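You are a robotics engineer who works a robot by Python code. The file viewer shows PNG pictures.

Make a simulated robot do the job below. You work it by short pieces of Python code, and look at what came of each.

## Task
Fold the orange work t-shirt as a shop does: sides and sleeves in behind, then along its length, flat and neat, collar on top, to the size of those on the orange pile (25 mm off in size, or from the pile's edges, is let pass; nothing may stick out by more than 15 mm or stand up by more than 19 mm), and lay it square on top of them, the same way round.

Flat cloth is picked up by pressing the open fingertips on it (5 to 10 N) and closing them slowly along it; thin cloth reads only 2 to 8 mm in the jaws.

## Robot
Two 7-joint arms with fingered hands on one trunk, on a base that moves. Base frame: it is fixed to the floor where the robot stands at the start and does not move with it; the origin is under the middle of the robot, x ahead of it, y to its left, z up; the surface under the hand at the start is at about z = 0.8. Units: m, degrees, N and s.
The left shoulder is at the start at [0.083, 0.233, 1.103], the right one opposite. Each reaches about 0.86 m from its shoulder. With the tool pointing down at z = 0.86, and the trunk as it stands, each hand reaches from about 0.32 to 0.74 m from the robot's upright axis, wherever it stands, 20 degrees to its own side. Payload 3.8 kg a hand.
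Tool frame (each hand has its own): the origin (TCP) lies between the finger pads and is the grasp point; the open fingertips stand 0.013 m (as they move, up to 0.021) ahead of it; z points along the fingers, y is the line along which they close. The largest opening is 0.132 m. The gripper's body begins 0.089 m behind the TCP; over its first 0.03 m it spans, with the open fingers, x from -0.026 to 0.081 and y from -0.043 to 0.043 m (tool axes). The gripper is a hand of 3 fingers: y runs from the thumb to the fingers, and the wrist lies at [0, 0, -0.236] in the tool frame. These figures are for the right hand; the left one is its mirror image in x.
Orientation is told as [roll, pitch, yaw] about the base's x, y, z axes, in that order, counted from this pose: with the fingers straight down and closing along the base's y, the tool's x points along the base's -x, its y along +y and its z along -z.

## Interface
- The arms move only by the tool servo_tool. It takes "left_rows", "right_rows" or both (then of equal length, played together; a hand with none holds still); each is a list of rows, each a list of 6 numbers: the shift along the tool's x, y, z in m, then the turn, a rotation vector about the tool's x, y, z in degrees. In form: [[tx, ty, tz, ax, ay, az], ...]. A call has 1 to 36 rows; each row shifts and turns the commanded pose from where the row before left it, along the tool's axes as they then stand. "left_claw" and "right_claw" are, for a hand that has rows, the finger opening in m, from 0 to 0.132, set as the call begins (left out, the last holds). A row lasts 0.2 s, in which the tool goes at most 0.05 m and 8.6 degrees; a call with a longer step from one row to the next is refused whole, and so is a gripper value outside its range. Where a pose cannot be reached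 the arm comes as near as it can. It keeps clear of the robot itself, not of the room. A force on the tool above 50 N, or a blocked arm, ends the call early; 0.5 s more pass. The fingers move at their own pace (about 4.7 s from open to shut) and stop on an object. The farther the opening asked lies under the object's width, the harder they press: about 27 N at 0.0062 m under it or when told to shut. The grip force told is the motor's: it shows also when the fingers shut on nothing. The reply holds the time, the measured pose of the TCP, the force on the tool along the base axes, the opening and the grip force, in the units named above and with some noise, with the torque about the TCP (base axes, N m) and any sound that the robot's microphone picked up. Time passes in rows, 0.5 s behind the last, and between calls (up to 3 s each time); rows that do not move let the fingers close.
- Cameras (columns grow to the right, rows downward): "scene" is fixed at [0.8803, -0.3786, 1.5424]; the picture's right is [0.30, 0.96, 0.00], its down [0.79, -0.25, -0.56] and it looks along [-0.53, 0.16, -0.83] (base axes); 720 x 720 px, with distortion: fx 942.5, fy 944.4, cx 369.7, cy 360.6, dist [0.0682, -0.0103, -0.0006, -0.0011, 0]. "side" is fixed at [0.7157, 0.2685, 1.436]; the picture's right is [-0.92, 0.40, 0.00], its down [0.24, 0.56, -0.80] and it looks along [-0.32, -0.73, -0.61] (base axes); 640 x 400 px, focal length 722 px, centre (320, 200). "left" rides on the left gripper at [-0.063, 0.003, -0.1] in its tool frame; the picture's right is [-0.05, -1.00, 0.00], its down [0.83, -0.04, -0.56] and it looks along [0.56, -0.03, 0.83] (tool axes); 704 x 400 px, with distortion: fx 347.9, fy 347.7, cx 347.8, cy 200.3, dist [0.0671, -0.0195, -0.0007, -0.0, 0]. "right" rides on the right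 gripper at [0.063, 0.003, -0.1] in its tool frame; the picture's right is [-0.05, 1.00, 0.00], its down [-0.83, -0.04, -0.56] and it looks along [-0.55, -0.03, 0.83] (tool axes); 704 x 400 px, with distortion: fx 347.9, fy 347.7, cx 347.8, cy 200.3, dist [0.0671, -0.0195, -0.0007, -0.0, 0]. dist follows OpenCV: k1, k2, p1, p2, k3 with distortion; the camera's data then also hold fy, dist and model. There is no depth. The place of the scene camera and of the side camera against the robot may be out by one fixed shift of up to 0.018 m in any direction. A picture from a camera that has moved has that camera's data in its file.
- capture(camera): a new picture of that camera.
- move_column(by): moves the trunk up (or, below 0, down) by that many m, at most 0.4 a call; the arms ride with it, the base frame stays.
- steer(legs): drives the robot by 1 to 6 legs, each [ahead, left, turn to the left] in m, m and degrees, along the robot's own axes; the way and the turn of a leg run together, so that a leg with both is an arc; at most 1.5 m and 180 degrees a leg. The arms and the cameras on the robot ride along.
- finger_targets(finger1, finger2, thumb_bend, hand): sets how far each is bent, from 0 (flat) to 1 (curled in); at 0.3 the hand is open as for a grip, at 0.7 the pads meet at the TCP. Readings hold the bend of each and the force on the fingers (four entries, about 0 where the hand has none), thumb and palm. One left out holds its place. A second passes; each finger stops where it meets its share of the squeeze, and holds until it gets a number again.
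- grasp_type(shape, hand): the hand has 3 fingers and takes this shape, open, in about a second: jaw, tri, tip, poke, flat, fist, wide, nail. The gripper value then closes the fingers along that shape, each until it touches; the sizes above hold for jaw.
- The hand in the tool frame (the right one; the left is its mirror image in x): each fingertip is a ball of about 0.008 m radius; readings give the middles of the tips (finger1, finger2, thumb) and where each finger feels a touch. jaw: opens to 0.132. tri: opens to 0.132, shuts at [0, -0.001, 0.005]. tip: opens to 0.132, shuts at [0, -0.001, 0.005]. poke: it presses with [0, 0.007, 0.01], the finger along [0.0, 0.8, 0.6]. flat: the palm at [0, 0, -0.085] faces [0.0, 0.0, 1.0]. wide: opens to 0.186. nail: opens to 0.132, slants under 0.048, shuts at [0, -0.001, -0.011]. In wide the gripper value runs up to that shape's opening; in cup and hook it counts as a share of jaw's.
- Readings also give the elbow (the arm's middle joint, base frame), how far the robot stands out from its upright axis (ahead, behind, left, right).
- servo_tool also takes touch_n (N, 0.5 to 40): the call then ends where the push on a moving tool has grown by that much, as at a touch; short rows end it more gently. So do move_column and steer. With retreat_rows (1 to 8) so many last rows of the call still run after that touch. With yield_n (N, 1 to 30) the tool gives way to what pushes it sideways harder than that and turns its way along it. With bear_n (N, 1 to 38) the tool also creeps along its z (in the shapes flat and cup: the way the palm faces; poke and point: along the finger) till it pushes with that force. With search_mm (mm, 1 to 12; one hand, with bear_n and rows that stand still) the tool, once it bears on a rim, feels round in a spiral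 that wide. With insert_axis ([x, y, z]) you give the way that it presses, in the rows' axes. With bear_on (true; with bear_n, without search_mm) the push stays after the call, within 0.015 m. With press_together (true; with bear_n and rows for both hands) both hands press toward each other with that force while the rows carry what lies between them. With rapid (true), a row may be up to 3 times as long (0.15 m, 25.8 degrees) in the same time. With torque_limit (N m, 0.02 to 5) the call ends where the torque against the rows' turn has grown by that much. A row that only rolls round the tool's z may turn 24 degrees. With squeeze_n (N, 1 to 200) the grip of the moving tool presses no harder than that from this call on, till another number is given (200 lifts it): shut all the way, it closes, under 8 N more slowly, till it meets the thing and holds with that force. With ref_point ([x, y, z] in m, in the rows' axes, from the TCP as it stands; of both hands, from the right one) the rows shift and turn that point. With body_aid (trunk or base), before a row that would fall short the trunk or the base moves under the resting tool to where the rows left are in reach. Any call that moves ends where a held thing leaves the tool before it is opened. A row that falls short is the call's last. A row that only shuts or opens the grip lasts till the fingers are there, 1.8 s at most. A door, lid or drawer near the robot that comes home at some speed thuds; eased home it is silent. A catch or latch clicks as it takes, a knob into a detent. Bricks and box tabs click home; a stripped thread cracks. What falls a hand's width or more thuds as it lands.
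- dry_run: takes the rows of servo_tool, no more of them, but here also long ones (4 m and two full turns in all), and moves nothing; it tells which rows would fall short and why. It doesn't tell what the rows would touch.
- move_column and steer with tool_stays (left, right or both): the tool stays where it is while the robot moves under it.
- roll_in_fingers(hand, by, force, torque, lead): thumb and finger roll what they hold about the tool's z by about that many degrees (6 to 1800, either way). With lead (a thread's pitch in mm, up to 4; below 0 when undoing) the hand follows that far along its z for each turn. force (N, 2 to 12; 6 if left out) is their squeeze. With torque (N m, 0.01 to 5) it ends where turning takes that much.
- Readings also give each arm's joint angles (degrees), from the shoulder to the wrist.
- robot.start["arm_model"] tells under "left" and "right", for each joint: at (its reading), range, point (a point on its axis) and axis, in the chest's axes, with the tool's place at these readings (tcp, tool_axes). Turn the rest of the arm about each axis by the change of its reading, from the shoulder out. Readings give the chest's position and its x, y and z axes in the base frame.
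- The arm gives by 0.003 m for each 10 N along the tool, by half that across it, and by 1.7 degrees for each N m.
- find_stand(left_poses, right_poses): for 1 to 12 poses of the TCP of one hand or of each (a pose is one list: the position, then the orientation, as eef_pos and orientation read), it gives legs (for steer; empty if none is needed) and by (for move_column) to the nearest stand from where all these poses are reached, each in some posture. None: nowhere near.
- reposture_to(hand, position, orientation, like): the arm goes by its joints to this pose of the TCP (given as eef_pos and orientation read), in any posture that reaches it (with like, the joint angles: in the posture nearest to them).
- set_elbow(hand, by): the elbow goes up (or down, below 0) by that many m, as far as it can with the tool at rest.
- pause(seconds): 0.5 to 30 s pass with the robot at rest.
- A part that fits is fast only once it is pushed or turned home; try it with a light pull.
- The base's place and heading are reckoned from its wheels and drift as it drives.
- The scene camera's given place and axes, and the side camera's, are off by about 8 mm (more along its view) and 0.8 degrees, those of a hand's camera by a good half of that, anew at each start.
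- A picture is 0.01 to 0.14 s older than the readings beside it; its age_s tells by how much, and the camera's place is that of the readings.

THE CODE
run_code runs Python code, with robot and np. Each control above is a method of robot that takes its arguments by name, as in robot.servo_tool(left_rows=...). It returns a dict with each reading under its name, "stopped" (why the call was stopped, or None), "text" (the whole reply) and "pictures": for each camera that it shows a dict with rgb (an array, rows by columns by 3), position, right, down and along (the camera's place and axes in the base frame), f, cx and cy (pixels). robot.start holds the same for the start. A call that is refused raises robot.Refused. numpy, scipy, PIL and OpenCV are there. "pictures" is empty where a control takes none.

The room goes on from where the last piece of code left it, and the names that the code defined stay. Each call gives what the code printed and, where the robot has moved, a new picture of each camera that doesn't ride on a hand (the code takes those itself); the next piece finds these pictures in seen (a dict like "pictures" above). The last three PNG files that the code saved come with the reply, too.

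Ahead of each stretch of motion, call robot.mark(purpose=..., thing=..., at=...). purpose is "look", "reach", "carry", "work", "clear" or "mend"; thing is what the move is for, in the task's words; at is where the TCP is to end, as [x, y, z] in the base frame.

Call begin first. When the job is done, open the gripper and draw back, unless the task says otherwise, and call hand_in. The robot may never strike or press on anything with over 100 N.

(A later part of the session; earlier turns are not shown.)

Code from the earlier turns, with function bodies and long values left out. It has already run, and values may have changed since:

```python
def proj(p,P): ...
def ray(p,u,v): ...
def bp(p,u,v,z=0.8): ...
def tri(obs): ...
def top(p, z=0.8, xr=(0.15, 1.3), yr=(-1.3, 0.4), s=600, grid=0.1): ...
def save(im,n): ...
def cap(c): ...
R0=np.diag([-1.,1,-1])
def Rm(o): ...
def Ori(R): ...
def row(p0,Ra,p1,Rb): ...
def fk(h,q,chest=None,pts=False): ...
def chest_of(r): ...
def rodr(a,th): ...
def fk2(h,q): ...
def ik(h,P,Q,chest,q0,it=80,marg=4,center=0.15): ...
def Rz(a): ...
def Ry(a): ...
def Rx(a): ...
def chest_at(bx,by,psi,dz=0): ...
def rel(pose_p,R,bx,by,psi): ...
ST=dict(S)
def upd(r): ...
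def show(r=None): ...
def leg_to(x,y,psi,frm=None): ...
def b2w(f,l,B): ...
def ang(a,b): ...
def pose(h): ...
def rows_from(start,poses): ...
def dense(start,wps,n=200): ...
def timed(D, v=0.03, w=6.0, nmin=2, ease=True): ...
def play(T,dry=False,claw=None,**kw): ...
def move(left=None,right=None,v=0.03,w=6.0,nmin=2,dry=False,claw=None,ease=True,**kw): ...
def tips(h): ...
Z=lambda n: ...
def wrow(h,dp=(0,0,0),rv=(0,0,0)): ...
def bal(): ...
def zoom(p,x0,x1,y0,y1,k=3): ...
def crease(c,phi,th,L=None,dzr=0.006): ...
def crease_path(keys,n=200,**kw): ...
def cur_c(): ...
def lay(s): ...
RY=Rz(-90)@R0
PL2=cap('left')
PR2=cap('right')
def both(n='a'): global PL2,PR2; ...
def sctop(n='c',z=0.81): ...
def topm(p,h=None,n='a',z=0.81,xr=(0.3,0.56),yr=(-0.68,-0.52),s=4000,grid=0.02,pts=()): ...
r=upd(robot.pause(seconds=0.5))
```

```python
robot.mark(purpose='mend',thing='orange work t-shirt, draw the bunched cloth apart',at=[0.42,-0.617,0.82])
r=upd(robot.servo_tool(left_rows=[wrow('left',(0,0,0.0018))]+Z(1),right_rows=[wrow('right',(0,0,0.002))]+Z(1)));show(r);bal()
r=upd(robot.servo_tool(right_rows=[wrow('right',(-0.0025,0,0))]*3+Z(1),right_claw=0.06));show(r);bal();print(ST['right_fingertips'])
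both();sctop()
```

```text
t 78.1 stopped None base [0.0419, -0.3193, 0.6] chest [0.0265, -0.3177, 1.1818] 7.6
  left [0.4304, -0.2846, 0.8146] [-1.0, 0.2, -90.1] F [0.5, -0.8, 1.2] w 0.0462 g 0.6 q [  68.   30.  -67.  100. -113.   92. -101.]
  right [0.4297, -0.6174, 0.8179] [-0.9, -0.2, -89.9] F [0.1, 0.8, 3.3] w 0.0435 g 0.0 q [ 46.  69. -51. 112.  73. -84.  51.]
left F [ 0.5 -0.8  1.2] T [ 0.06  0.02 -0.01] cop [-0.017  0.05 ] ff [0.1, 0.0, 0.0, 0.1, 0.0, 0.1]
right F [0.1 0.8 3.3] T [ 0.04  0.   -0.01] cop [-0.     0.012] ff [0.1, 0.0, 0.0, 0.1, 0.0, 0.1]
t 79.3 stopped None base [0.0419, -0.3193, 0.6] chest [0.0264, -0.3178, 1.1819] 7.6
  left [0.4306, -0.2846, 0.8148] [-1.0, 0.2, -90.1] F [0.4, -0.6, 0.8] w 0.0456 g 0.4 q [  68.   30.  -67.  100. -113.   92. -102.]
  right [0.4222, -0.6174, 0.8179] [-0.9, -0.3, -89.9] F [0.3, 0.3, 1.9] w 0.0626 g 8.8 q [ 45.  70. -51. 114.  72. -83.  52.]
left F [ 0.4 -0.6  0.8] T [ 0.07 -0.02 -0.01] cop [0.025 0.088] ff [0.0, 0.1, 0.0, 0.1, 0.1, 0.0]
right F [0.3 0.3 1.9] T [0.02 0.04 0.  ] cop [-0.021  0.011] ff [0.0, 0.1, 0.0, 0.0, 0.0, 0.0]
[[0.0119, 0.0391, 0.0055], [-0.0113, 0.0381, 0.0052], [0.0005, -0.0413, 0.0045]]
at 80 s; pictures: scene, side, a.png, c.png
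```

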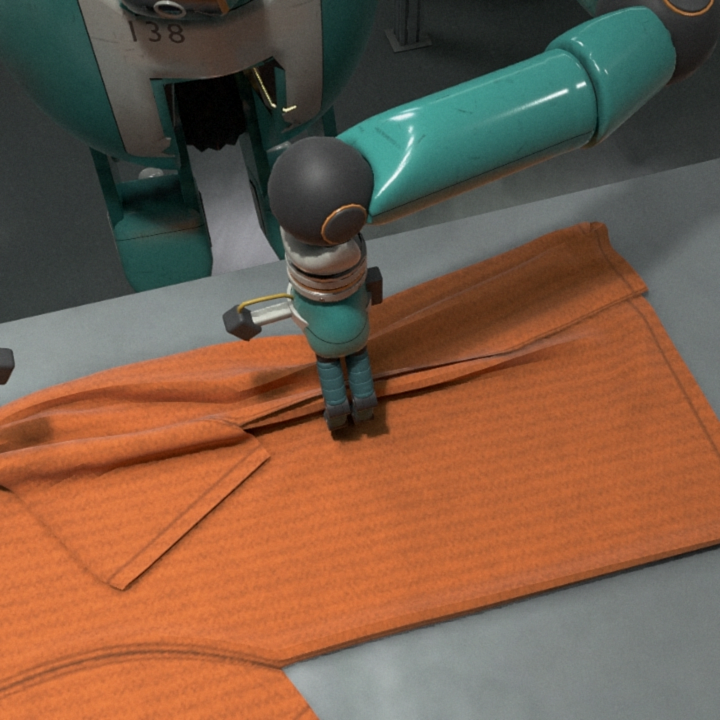

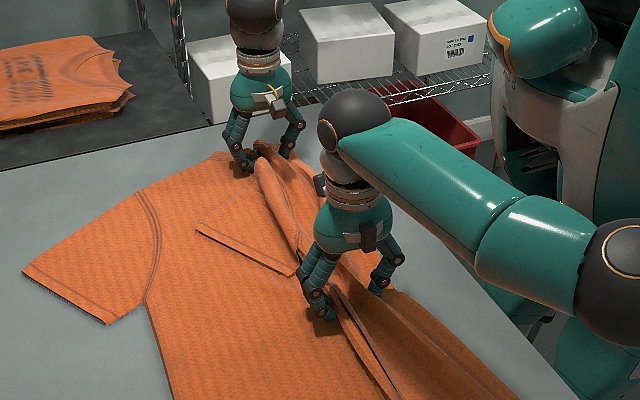

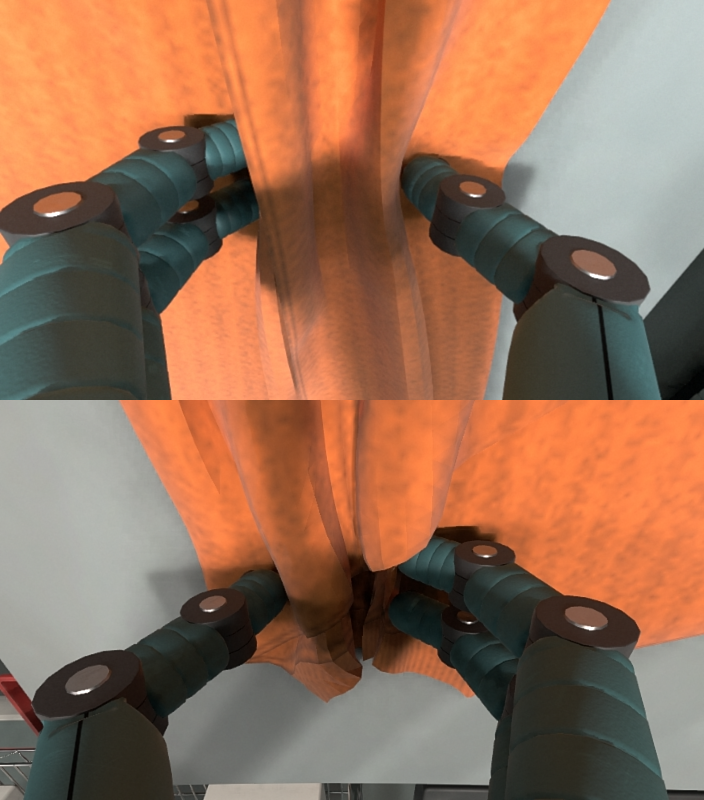

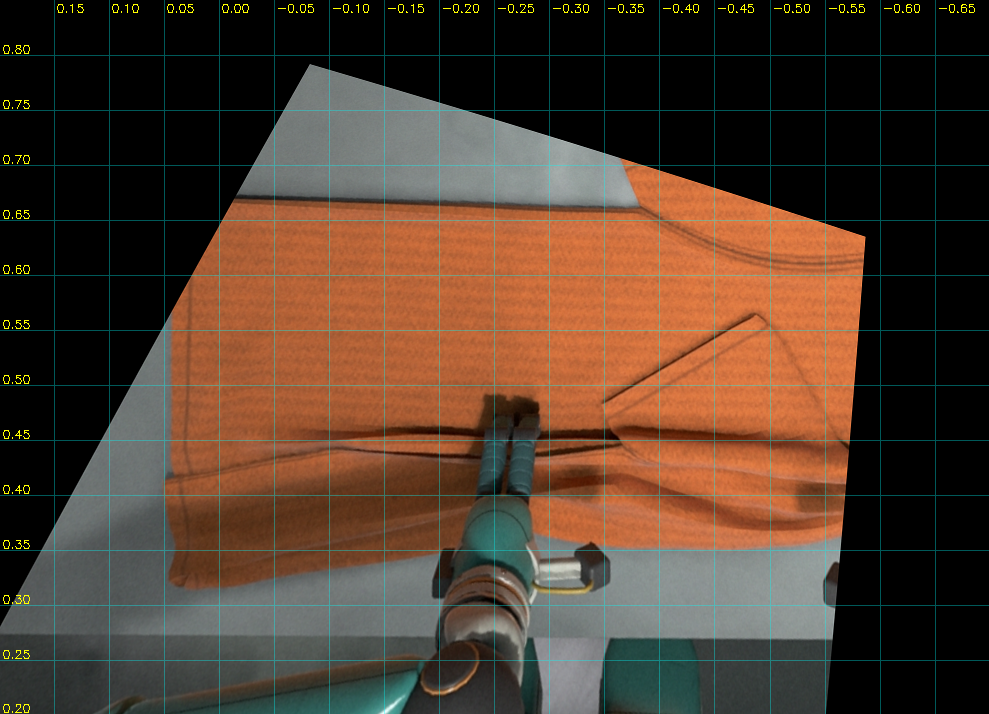

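```python
pl,Rl=pose('left');pr,Rr=pose('right')
robot.mark(purpose='mend',thing='orange work t-shirt, lift off to smooth the bunch out',at=[0.40,-0.61,0.87])
T={'left':[(pl+[0.002,0,0.008],Rl),(pl+[0.008,0,0.016],Rl),(pl+[0.014,0,0.026],Rl),(pl+[0.014,0,0.042],Rl),(pl+[0.005,0,0.06],Rl),(pl+[-0.015,0,0.07],Rl)],
   'right':[(pr+[0,0,0.008],Rr),(pr+[0.002,0,0.016],Rr),(pr+[0.002,0,0.026],Rr),(pr+[0.002,0,0.042],Rr),(pr+[-0.003,0.005,0.06],Rr),(pr+[-0.015,0.015,0.07],Rr)]}
play(T)
both();sctop();topm(PR2,'right','b',z=0.812,xr=(0.28,0.58),yr=(-0.72,-0.52),s=3000)
```

```text
t 81.5 stopped stopped in row 5 (right hand): the held thing left the tool; the commanded pose is now the measured one base [0.0419, -0.3193, 0.6] chest [0.0266, -0.3178, 1.1819] 7.6
  left [0.4418, -0.2849, 0.8613] [-1.0, 0.2, -90.1] F [0.1, -0.4, 0.3] w 0.0853 g 0.0 q [  72.   31.  -64.  100. -108.   95. -101.]
  right [0.4228, -0.6161, 0.8639] [-0.9, -0.2, -90.0] F [0.1, -0.2, -0.2] w 0.0588 g 0.1 q [ 48.  73. -48. 117.  78. -87.  53.]
at 82 s; pictures: scene, side, a.png, c.png, b.png
```

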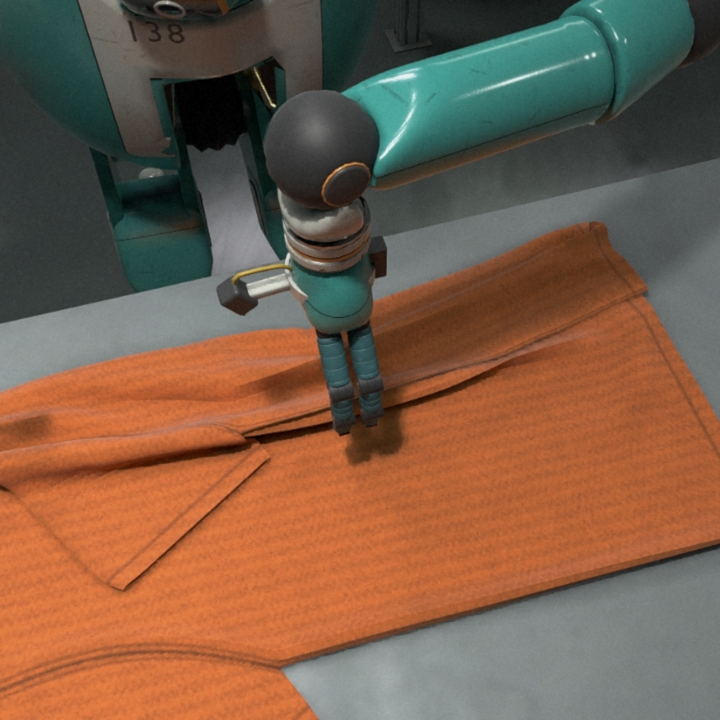

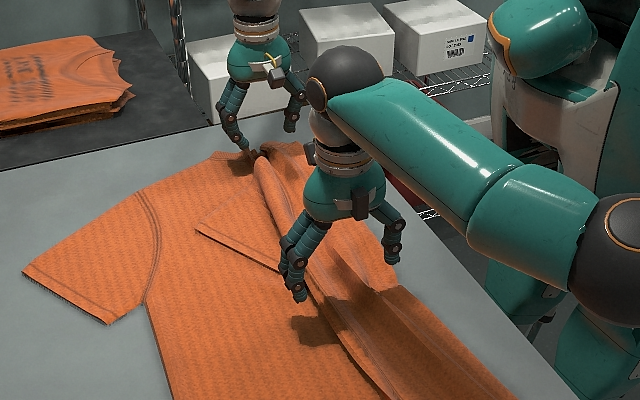

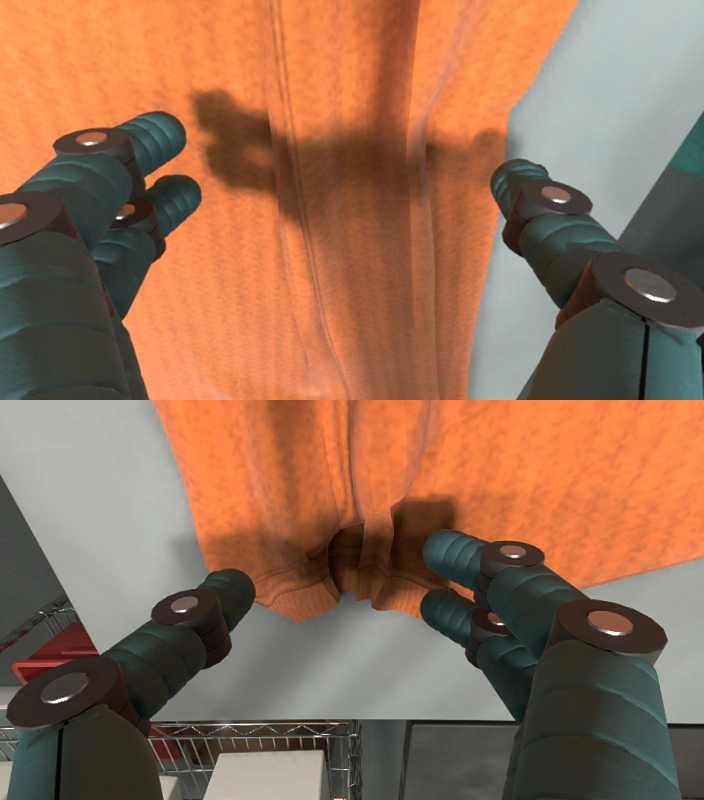

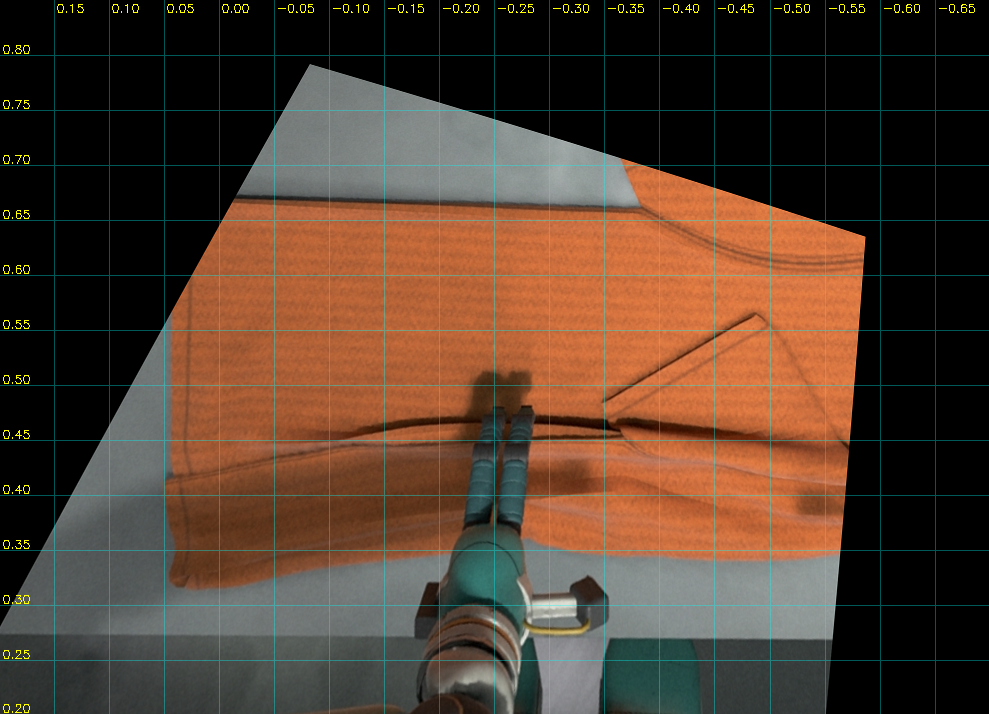

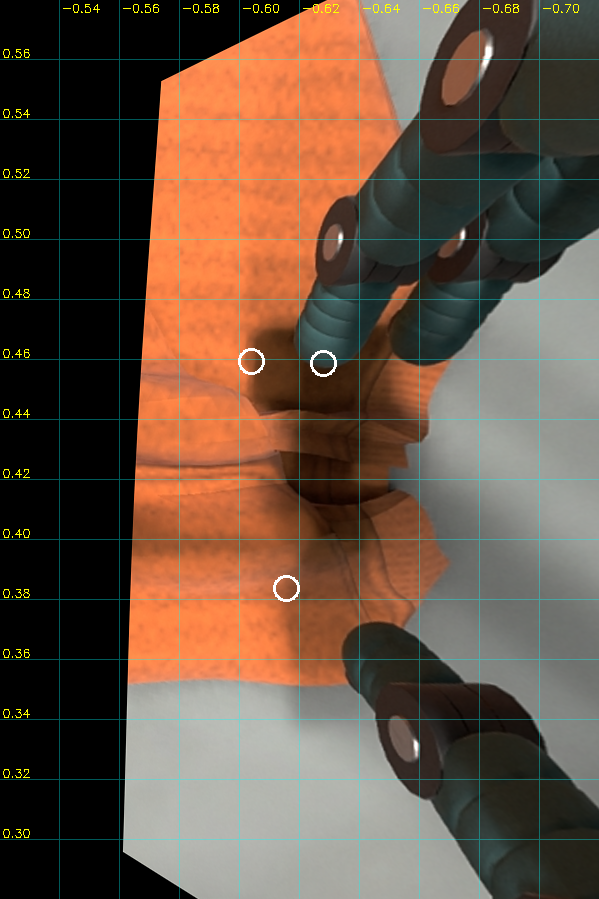

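```python
RA=Rz(-32)@Ry(-45)@R0; RW=Rx(0.3)@R0
pl,Rl=pose('left');pr,Rr=pose('right')
wl=[([0.52,-0.36,0.90],Rz(-60)@Ry(-22)@R0),([0.615,-0.465,0.865],RA),([0.622,-0.47,0.838],RA)]
wr=[([0.40,-0.57,0.89],Rz(-45)@R0),([0.388,-0.515,0.865],RW),([0.388,-0.515,0.84],RW)]
T=timed({'left':dense(pose('left'),wl),'right':dense(pose('right'),wr)},v=0.03,w=7)
T2={'left':T['left']+[([0.622,-0.47,0.824],RA),([0.665,-0.47,0.824],RA)],'right':T['right']+[([0.388,-0.515,0.82],RW),([0.315,-0.515,0.82],RW)]}
r=play(T2,dry=True)
if 'every row' in r['text']:
    robot.mark(purpose='mend',thing='orange work t-shirt, hold the back and smooth the side fold outward',at=[0.388,-0.515,0.82])
    play(T,claw={'left':0.006,'right':0.12})
    both();sctop();topm(PR2,'right','b',z=0.812,xr=(0.28,0.68),yr=(-0.72,-0.35),s=2200)
```

```text
18 rows: every row is in reach []
t 85.4 stopped None base [0.0419, -0.3193, 0.6] chest [0.0266, -0.3178, 1.1818] 7.6
  left [0.6217, -0.47, 0.8376] [0.1, -44.9, -32.2] F [0.5, -1.1, 0.5] w 0.0061 g 0.1 q [  65.    7.  -59.   68. -156.   55.  -48.]
  right [0.3884, -0.5153, 0.8397] [0.1, 0.0, -0.3] F [-0.1, -0.1, 0.2] w 0.1193 g 0.0 q [ 55.  61. -59. 124.  70. -88. -17.]
at 85 s; pictures: scene, side, a.png, c.png, b.png
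```

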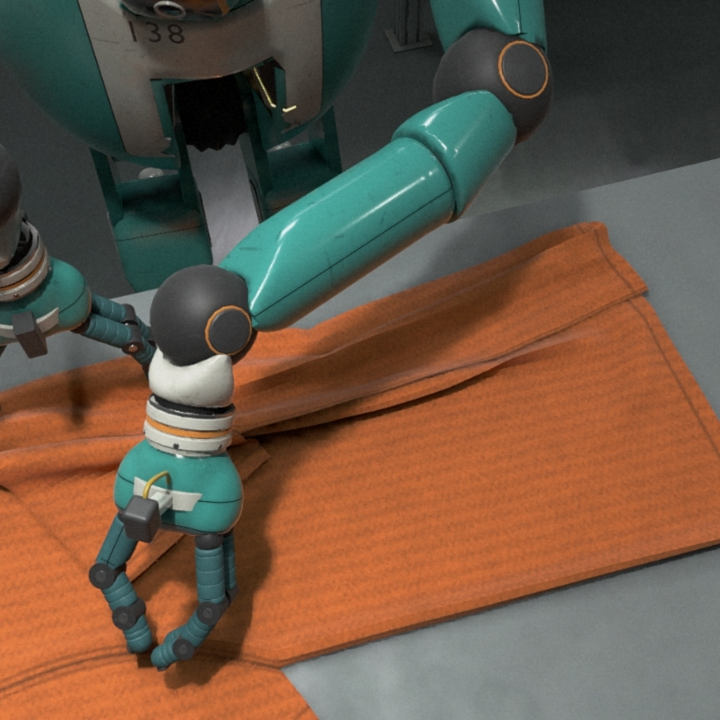

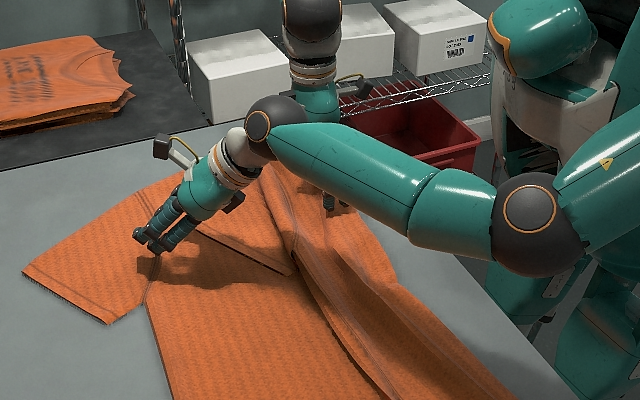

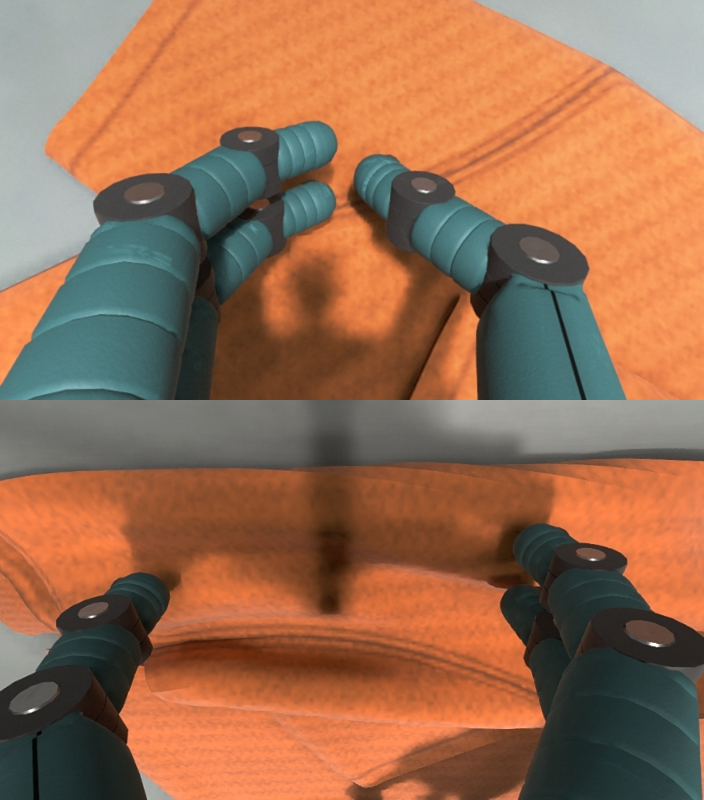

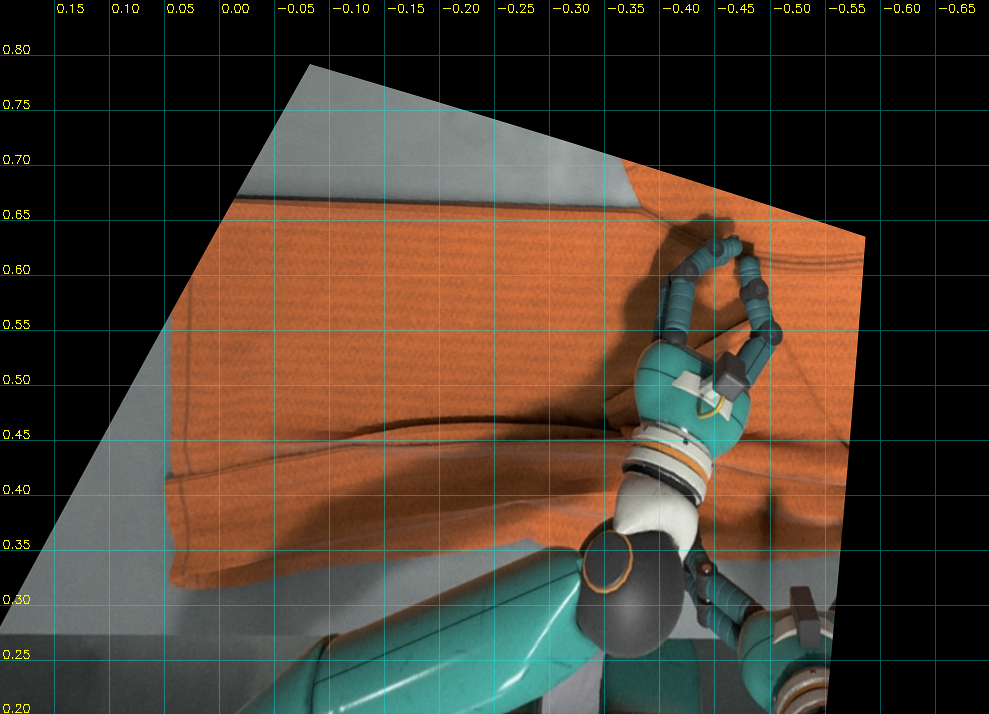

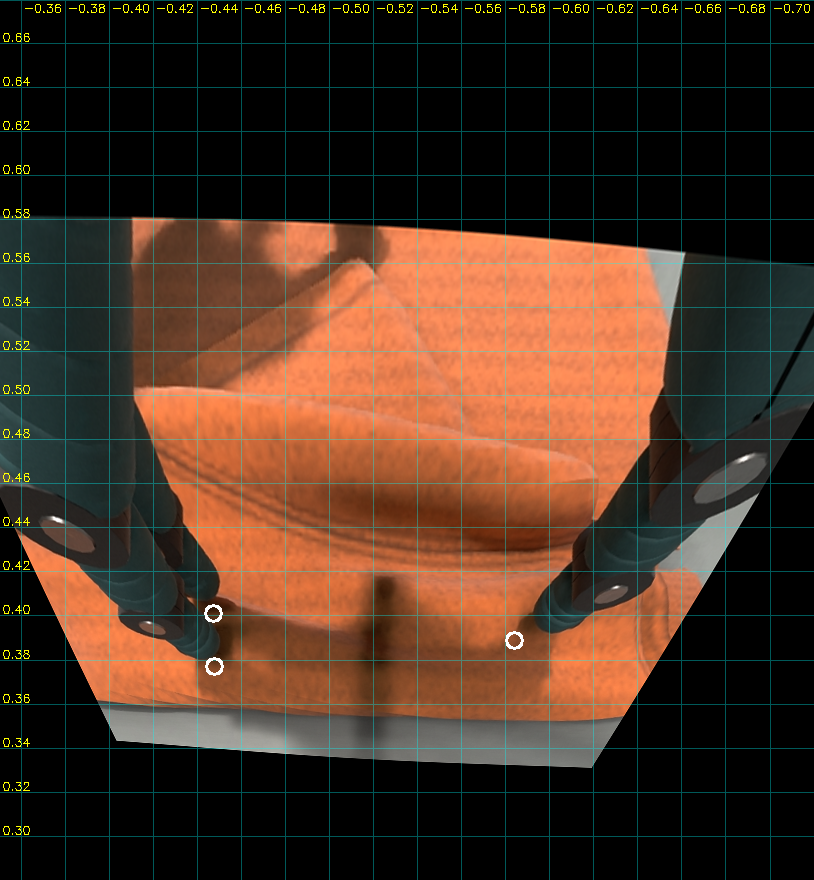

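```python
T={'left':[([0.622,-0.47,0.833],RA),([0.622,-0.47,0.829],RA)],'right':[([0.393,-0.515,0.833],RW),([0.395,-0.515,0.826],RW)]}
play(T)
r=upd(robot.servo_tool(left_rows=Z(10),right_rows=Z(10),bear_n=3.5));show(r);bal()
```

```text
t 86.2 stopped None base [0.0419, -0.3193, 0.6] chest [0.0266, -0.3178, 1.1818] 7.6
  left [0.6224, -0.4695, 0.8295] [0.2, -44.9, -32.2] F [0.5, -0.8, 0.1] w 0.0061 g 0.1 q [  65.    6.  -59.   67. -156.   54.  -48.]
  right [0.3949, -0.5145, 0.8265] [0.5, -0.1, 0.2] F [-0.6, 0.1, 0.4] w 0.1193 g 0.0 q [ 54.  60. -60. 122.  69. -87. -19.]
t 88.7 stopped None base [0.0419, -0.3193, 0.6] chest [0.0266, -0.3178, 1.1818] 7.6
  left [0.6293, -0.4746, 0.8205] [0.1, -44.8, -32.3] F [0.6, -1.0, 0.0] w 0.0061 g 0.1 q [  66.    5.  -59.   62. -156.   51.  -49.]
  right [0.3944, -0.5147, 0.8177] [0.3, -0.1, 0.3] F [0.3, -0.2, 2.5] w 0.1193 g 0.0 q [ 54.  60. -61. 121.  68. -86. -20.]
left F [ 0.6 -1.   0. ] T [0.11 0.08 0.06] cop [-0.16  0.22] ff [0.0, 0.1, 0.0, 0.1, 0.0, 0.0]
right F [ 0.3 -0.2  2.5] T [-0.1   0.    0.04] cop [-0.   -0.04] ff [0.0, 0.1, 0.1, 0.0, 0.1, 0.0]
at 89 s; pictures: scene, side
```

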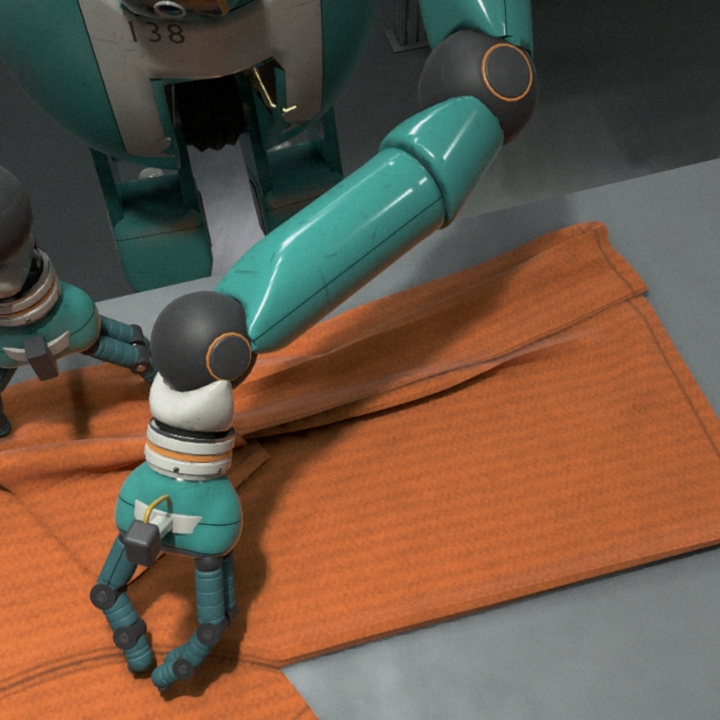

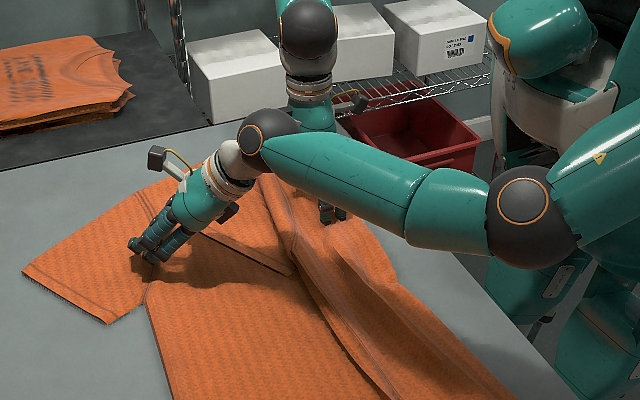

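```python
r=upd(robot.servo_tool(left_rows=[wrow('left',(0,0,-0.001))]*12,right_rows=[wrow('right',(0,0,-0.0003),(-0.4,0,0))]+Z(11),touch_n=4));show(r);bal()
```

```text
t 90.4 stopped stopped in row 6 (left hand): the force on the tool changed by as much as was asked; the commanded pose now lies on the row's line, as far along as the tool got base [0.0419, -0.3193, 0.6] chest [0.0264, -0.3178, 1.1817] 7.6
  left [0.6291, -0.4745, 0.819] [0.2, -44.9, -32.3] F [-0.1, -0.8, 2.2] w 0.0065 g 0.0 q [  66.    5.  -59.   62. -156.   51.  -49.]
  right [0.394, -0.5146, 0.8178] [-0.3, -0.2, 0.4] F [-0.3, -0.6, 1.3] w 0.119 g 0.1 q [ 54.  59. -61. 121.  67. -87. -19.]
left F [-0.1 -0.8  2.2] T [0.12 0.04 0.07] cop [-0.018  0.055] ff [0.0, 0.0, 0.0, 0.0, 0.0, 0.0]
right F [-0.3 -0.6  1.3] T [ 0.01 -0.04  0.01] cop [0.031 0.008] ff [0.0, 0.0, 0.0, 0.1, 0.0, 0.0]
at 90 s; pictures: scene, side
```

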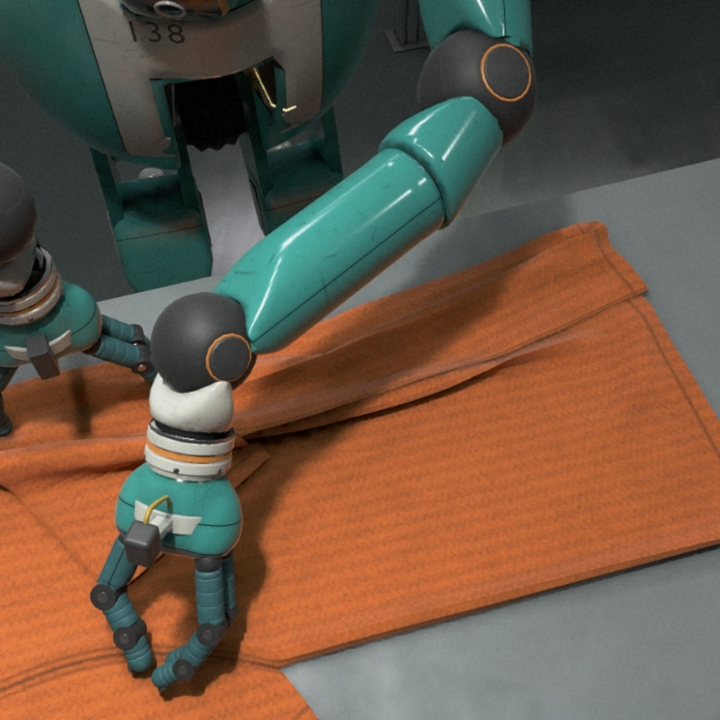

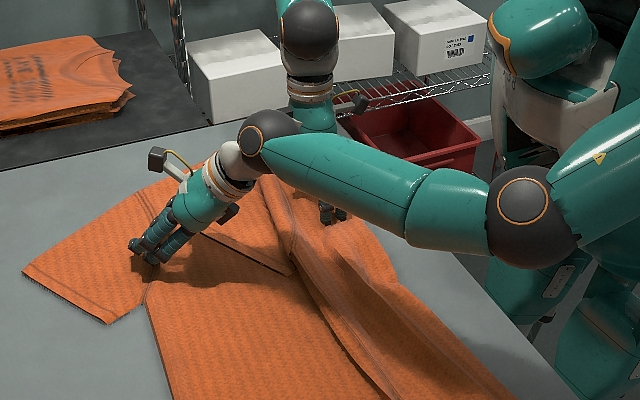

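```python
n=10
r=upd(robot.servo_tool(left_rows=[wrow('left',(0,0,-0.001))]+[wrow('left',(0.035/n,0,0))]*n,right_rows=[wrow('right',(0,0,-0.0008))]+[wrow('right',(-0.015/n,0,0))]*n));show(r);bal()
both();sctop();topm(PR2,'right','b',z=0.812,xr=(0.26,0.66),yr=(-0.72,-0.35),s=2200)
```

```text
t 93.0 stopped None base [0.0419, -0.3193, 0.6] chest [0.0263, -0.3178, 1.1818] 7.6
  left [0.6644, -0.474, 0.8185] [0.0, -44.9, -31.9] F [-0.8, -0.7, 3.0] w 0.0065 g 0.0 q [  70.    2.  -58.   49. -150.   44.  -55.]
  right [0.3797, -0.5145, 0.8171] [-0.4, -0.2, 0.4] F [0.7, -0.6, 2.8] w 0.1197 g 0.0 q [ 53.  60. -61. 124.  66. -87. -17.]
left F [-0.8 -0.7  3. ] T [0.15 0.04 0.09] cop [-0.013  0.05 ] ff [0.0, 0.0, 0.0, 0.0, 0.0, 0.0]
right F [ 0.7 -0.6  2.8] T [-0.05 -0.03  0.04] cop [ 0.011 -0.018] ff [0.0, 0.0, 0.0, 0.1, 0.1, 0.0]
at 93 s; pictures: scene, side, a.png, c.png, b.png
```

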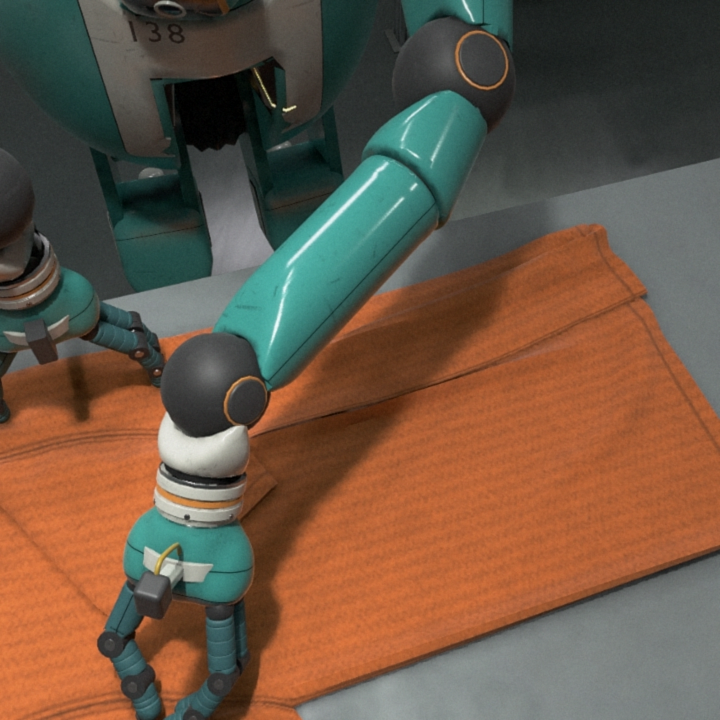

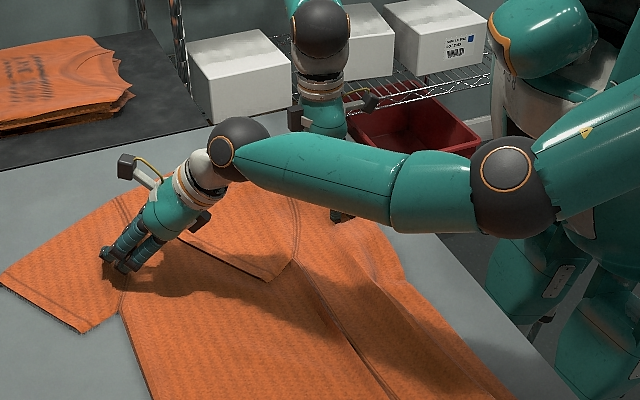

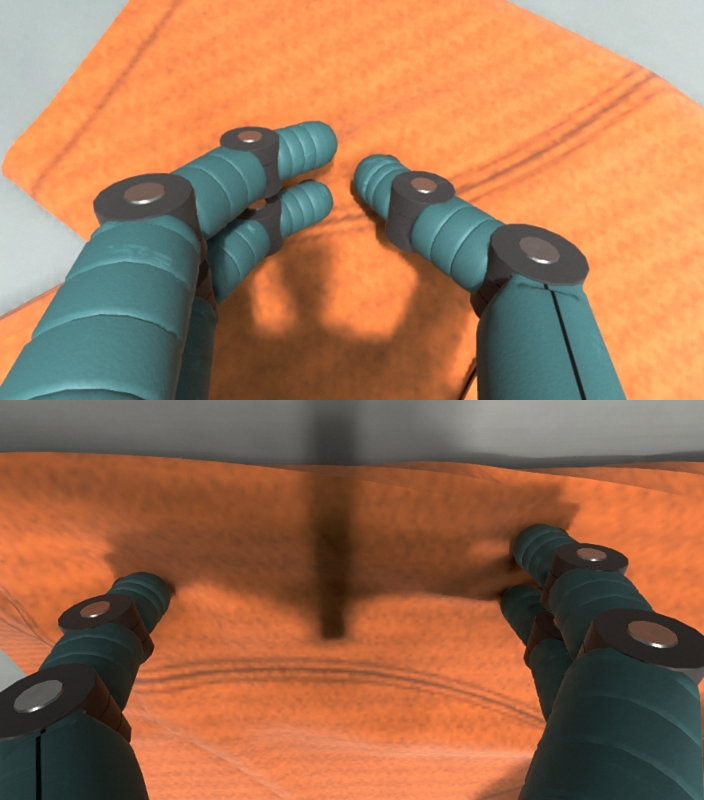

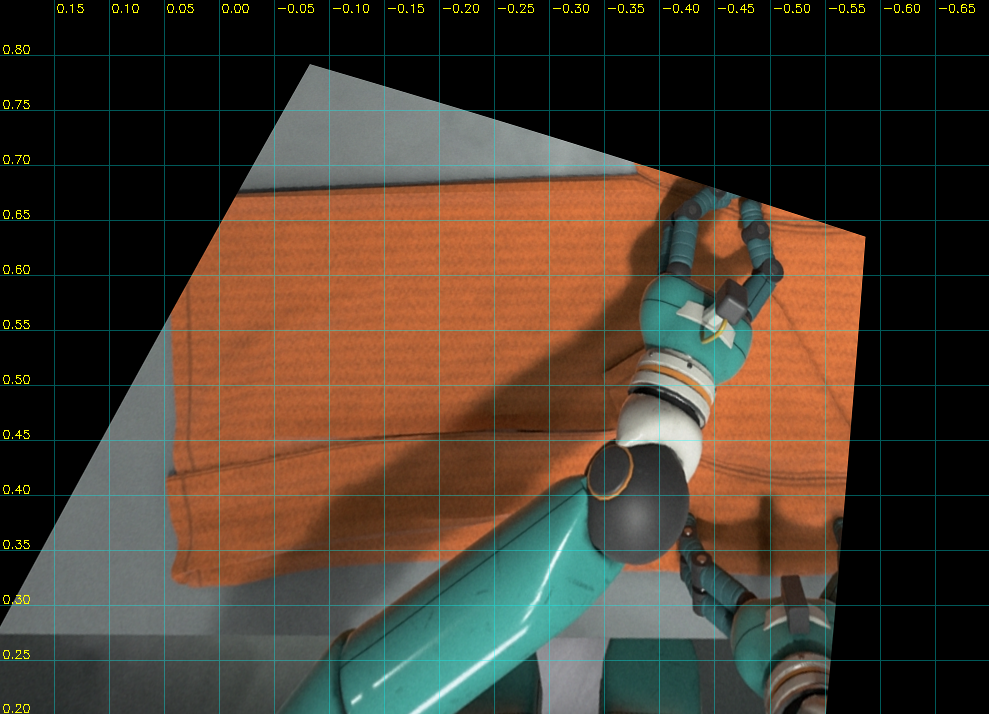

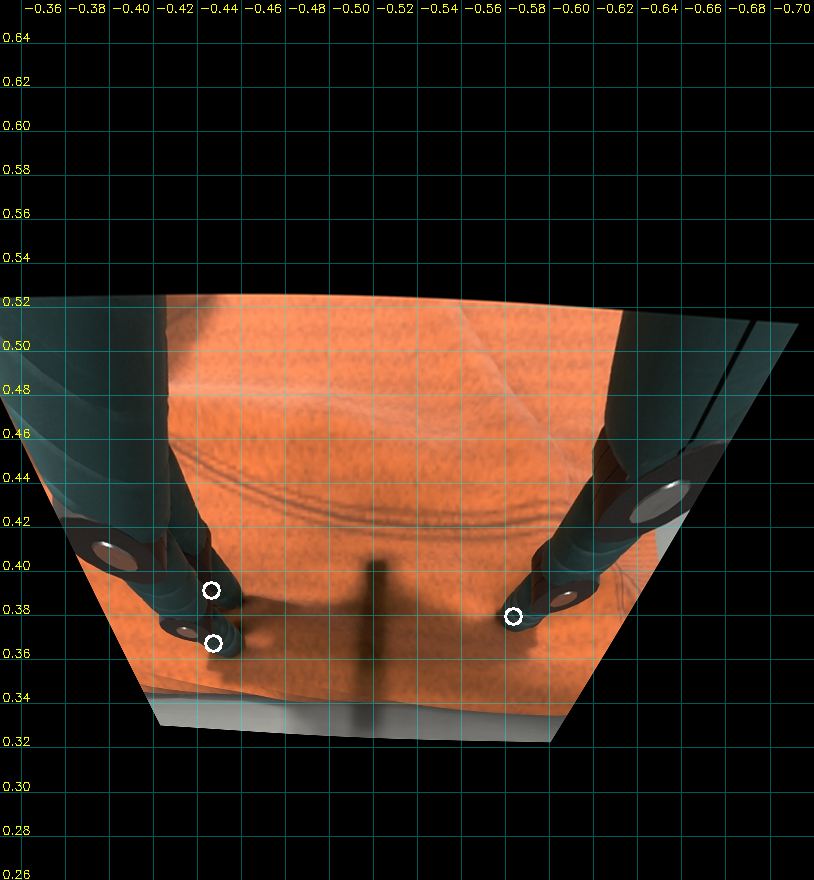

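```python
n=7
r=upd(robot.servo_tool(left_rows=[wrow('left',(0,0,-0.0018))]+Z(n),right_rows=Z(1)+[wrow('right',(-0.025/n,0,0))]*n));show(r);bal()
both();sctop();topm(PR2,'right','b',z=0.812,xr=(0.26,0.66),yr=(-0.72,-0.35),s=2200)
```

```text
t 94.9 stopped None base [0.042, -0.3193, 0.6] chest [0.0261, -0.3176, 1.1818] 7.6
  left [0.6645, -0.4736, 0.8183] [0.1, -45.0, -32.1] F [0.4, -0.1, 5.5] w 0.0065 g 0.0 q [  70.    2.  -58.   50. -150.   44.  -55.]
  right [0.354, -0.5149, 0.8171] [-0.3, -0.2, 0.5] F [0.6, 0.1, 1.3] w 0.119 g 0.0 q [ 51.  61. -62. 129.  65. -88. -14.]
left F [ 0.4 -0.1  5.5] T [0.18 0.03 0.07] cop [-0.005  0.033] ff [0.1, 0.2, 0.1, 0.0, 0.0, 0.0]
right F [0.6 0.1 1.3] T [-0.06 -0.04  0.05] cop [ 0.031 -0.046] ff [0.0, 0.1, 0.1, 0.0, 0.1, 0.0]
at 95 s; pictures: scene, side, a.png, c.png, b.png
```

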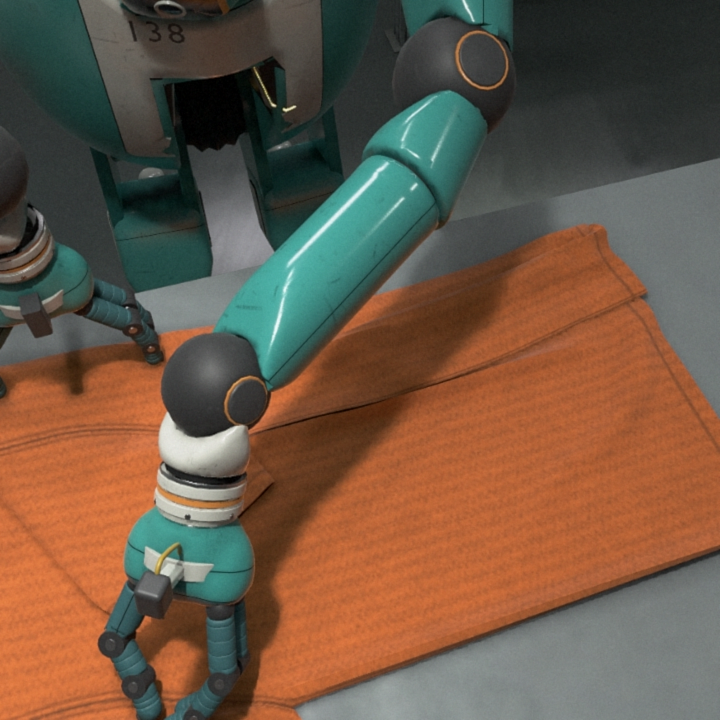

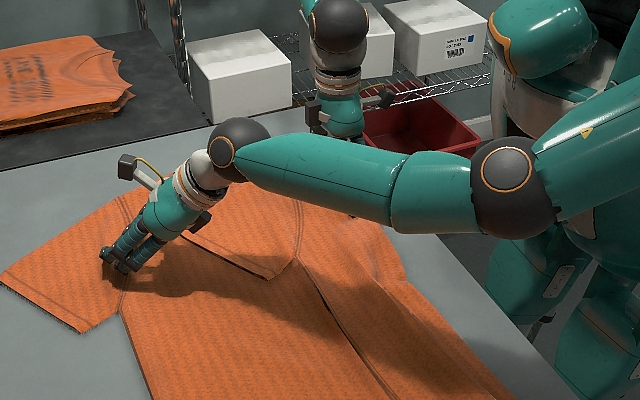

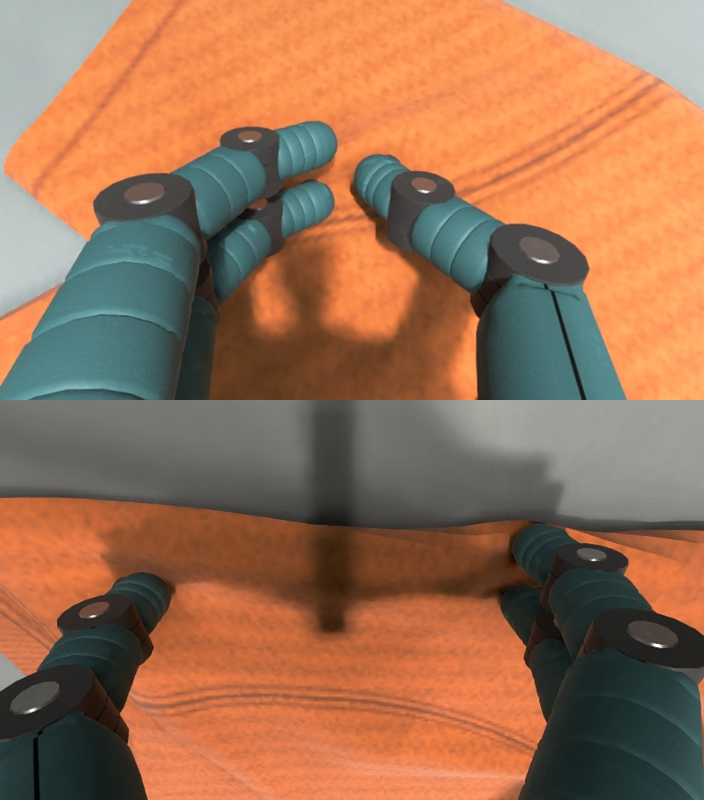

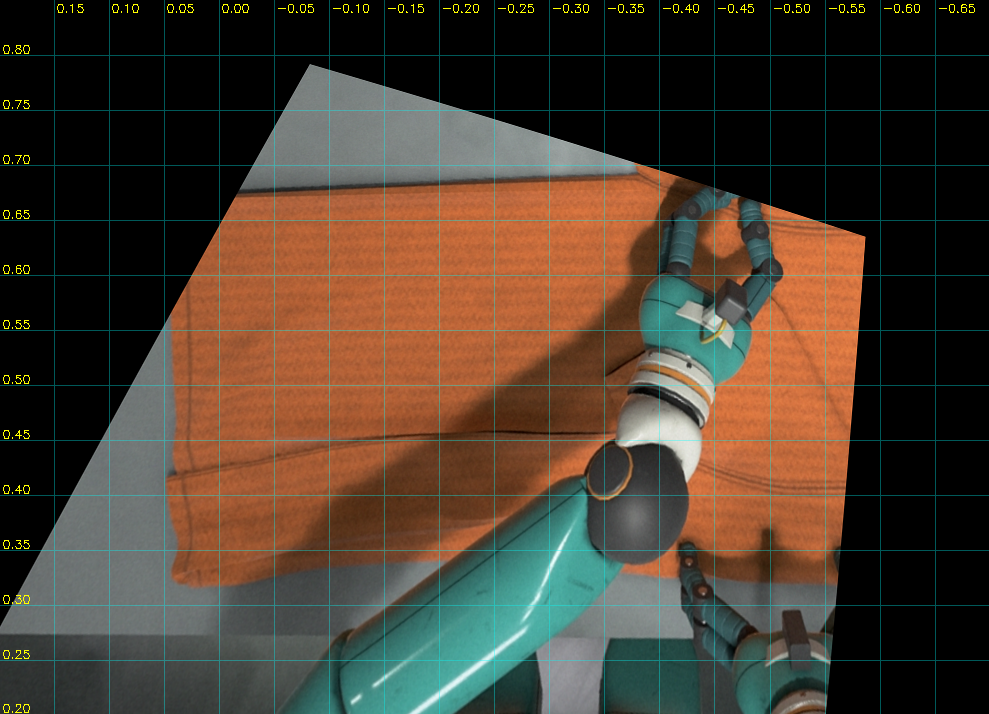

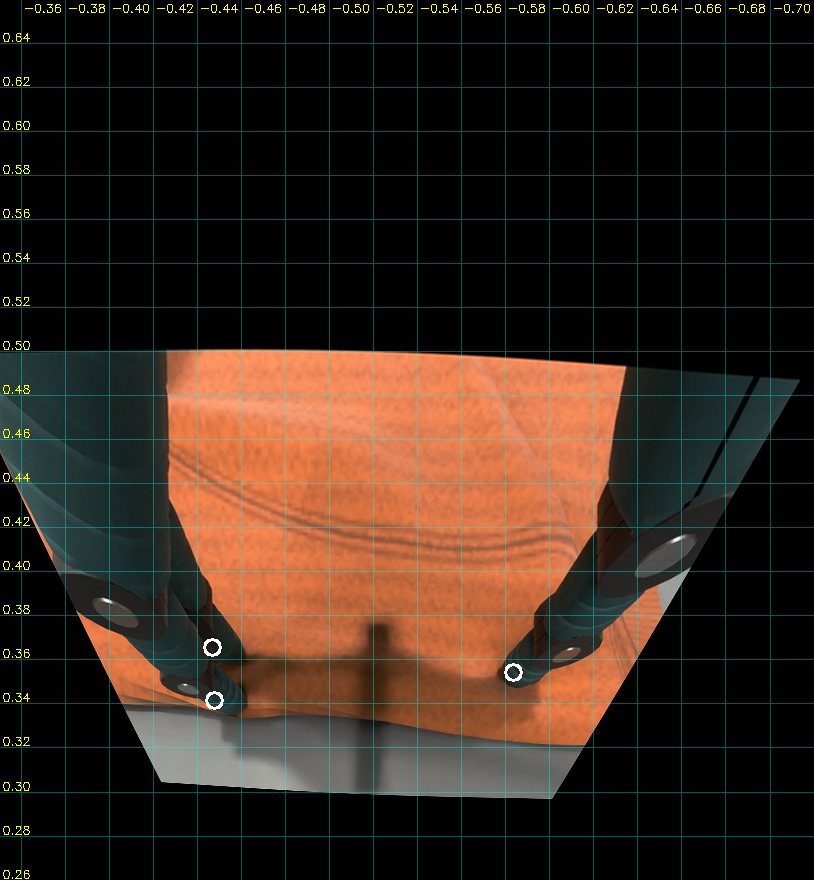

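```python
pl,Rl=pose('left');pr,Rr=pose('right')
RC=Rz(-57)@R0
wl=[(pl+[-0.008,0.005,0.035],Rl),([0.56,-0.30,0.91],Rz(-55)@Ry(-25)@R0),([0.45,-0.10,0.91],Rz(-80)@Ry(-5)@R0),([0.415,-0.02,0.872],RY)]
wr=[(pr+[0,0,0.03],Rr),([0.38,-0.52,0.885],Rz(-15)@R0),([0.50,-0.51,0.90],Rz(-42)@R0),([0.575,-0.49,0.872],RC)]
T=timed({'left':dense(pose('left'),wl),'right':dense(pose('right'),wr)},v=0.04,w=7)
r=play(T,dry=True)
if 'every row' in r['text']:
    robot.mark(purpose='mend',thing='orange work t-shirt, reach the folded sleeve tip and hem corner',at=[0.575,-0.49,0.872])
    play({h:T[h][:3] for h in T})
    play({h:T[h][3:] for h in T},claw={'left':0.045,'right':0.045})
    both();sctop()
    a=topm(PR2,'right','b',z=0.81,xr=(0.46,0.70),yr=(-0.60,-0.38),s=3000);b=topm(PL2,'left','b',z=0.81,xr=(0.28,0.52),yr=(-0.12,0.08),s=3000);save(np.hstack([b[:719],a[:719]]),'b')
```

```text
17 rows: every row is in reach []
t 96.0 stopped None base [0.0419, -0.3193, 0.6] chest [0.0267, -0.3178, 1.1817] 7.6
  left [0.6379, -0.4376, 0.8715] [0.5, -41.4, -36.2] F [0.7, -1.0, 0.0] w 0.0065 g 0.0 q [  70.   13.  -57.   71. -143.   58.  -57.]
  right [0.3576, -0.5163, 0.8596] [0.1, 0.0, -1.9] F [-0.4, -0.1, -0.3] w 0.119 g 0.1 q [ 55.  64. -58. 132.  72. -91. -11.]
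t 99.3 stopped None base [0.0419, -0.3193, 0.6] chest [0.0262, -0.3179, 1.1821] 7.5
  left [0.4157, -0.0198, 0.8714] [-0.1, -0.1, -90.0] F [0.2, -0.3, 0.2] w 0.0456 g 0.1 q [  53.   75.  -53.  119. -101.   84. -126.]
  right [0.5753, -0.4908, 0.8719] [-0.2, -0.3, -57.3] F [-0.1, -0.1, 0.1] w 0.0452 g 0.1 q [ 70.  42. -55.  79.  72. -93.  14.]
at 99 s; pictures: scene, side, a.png, c.png, b.png
```

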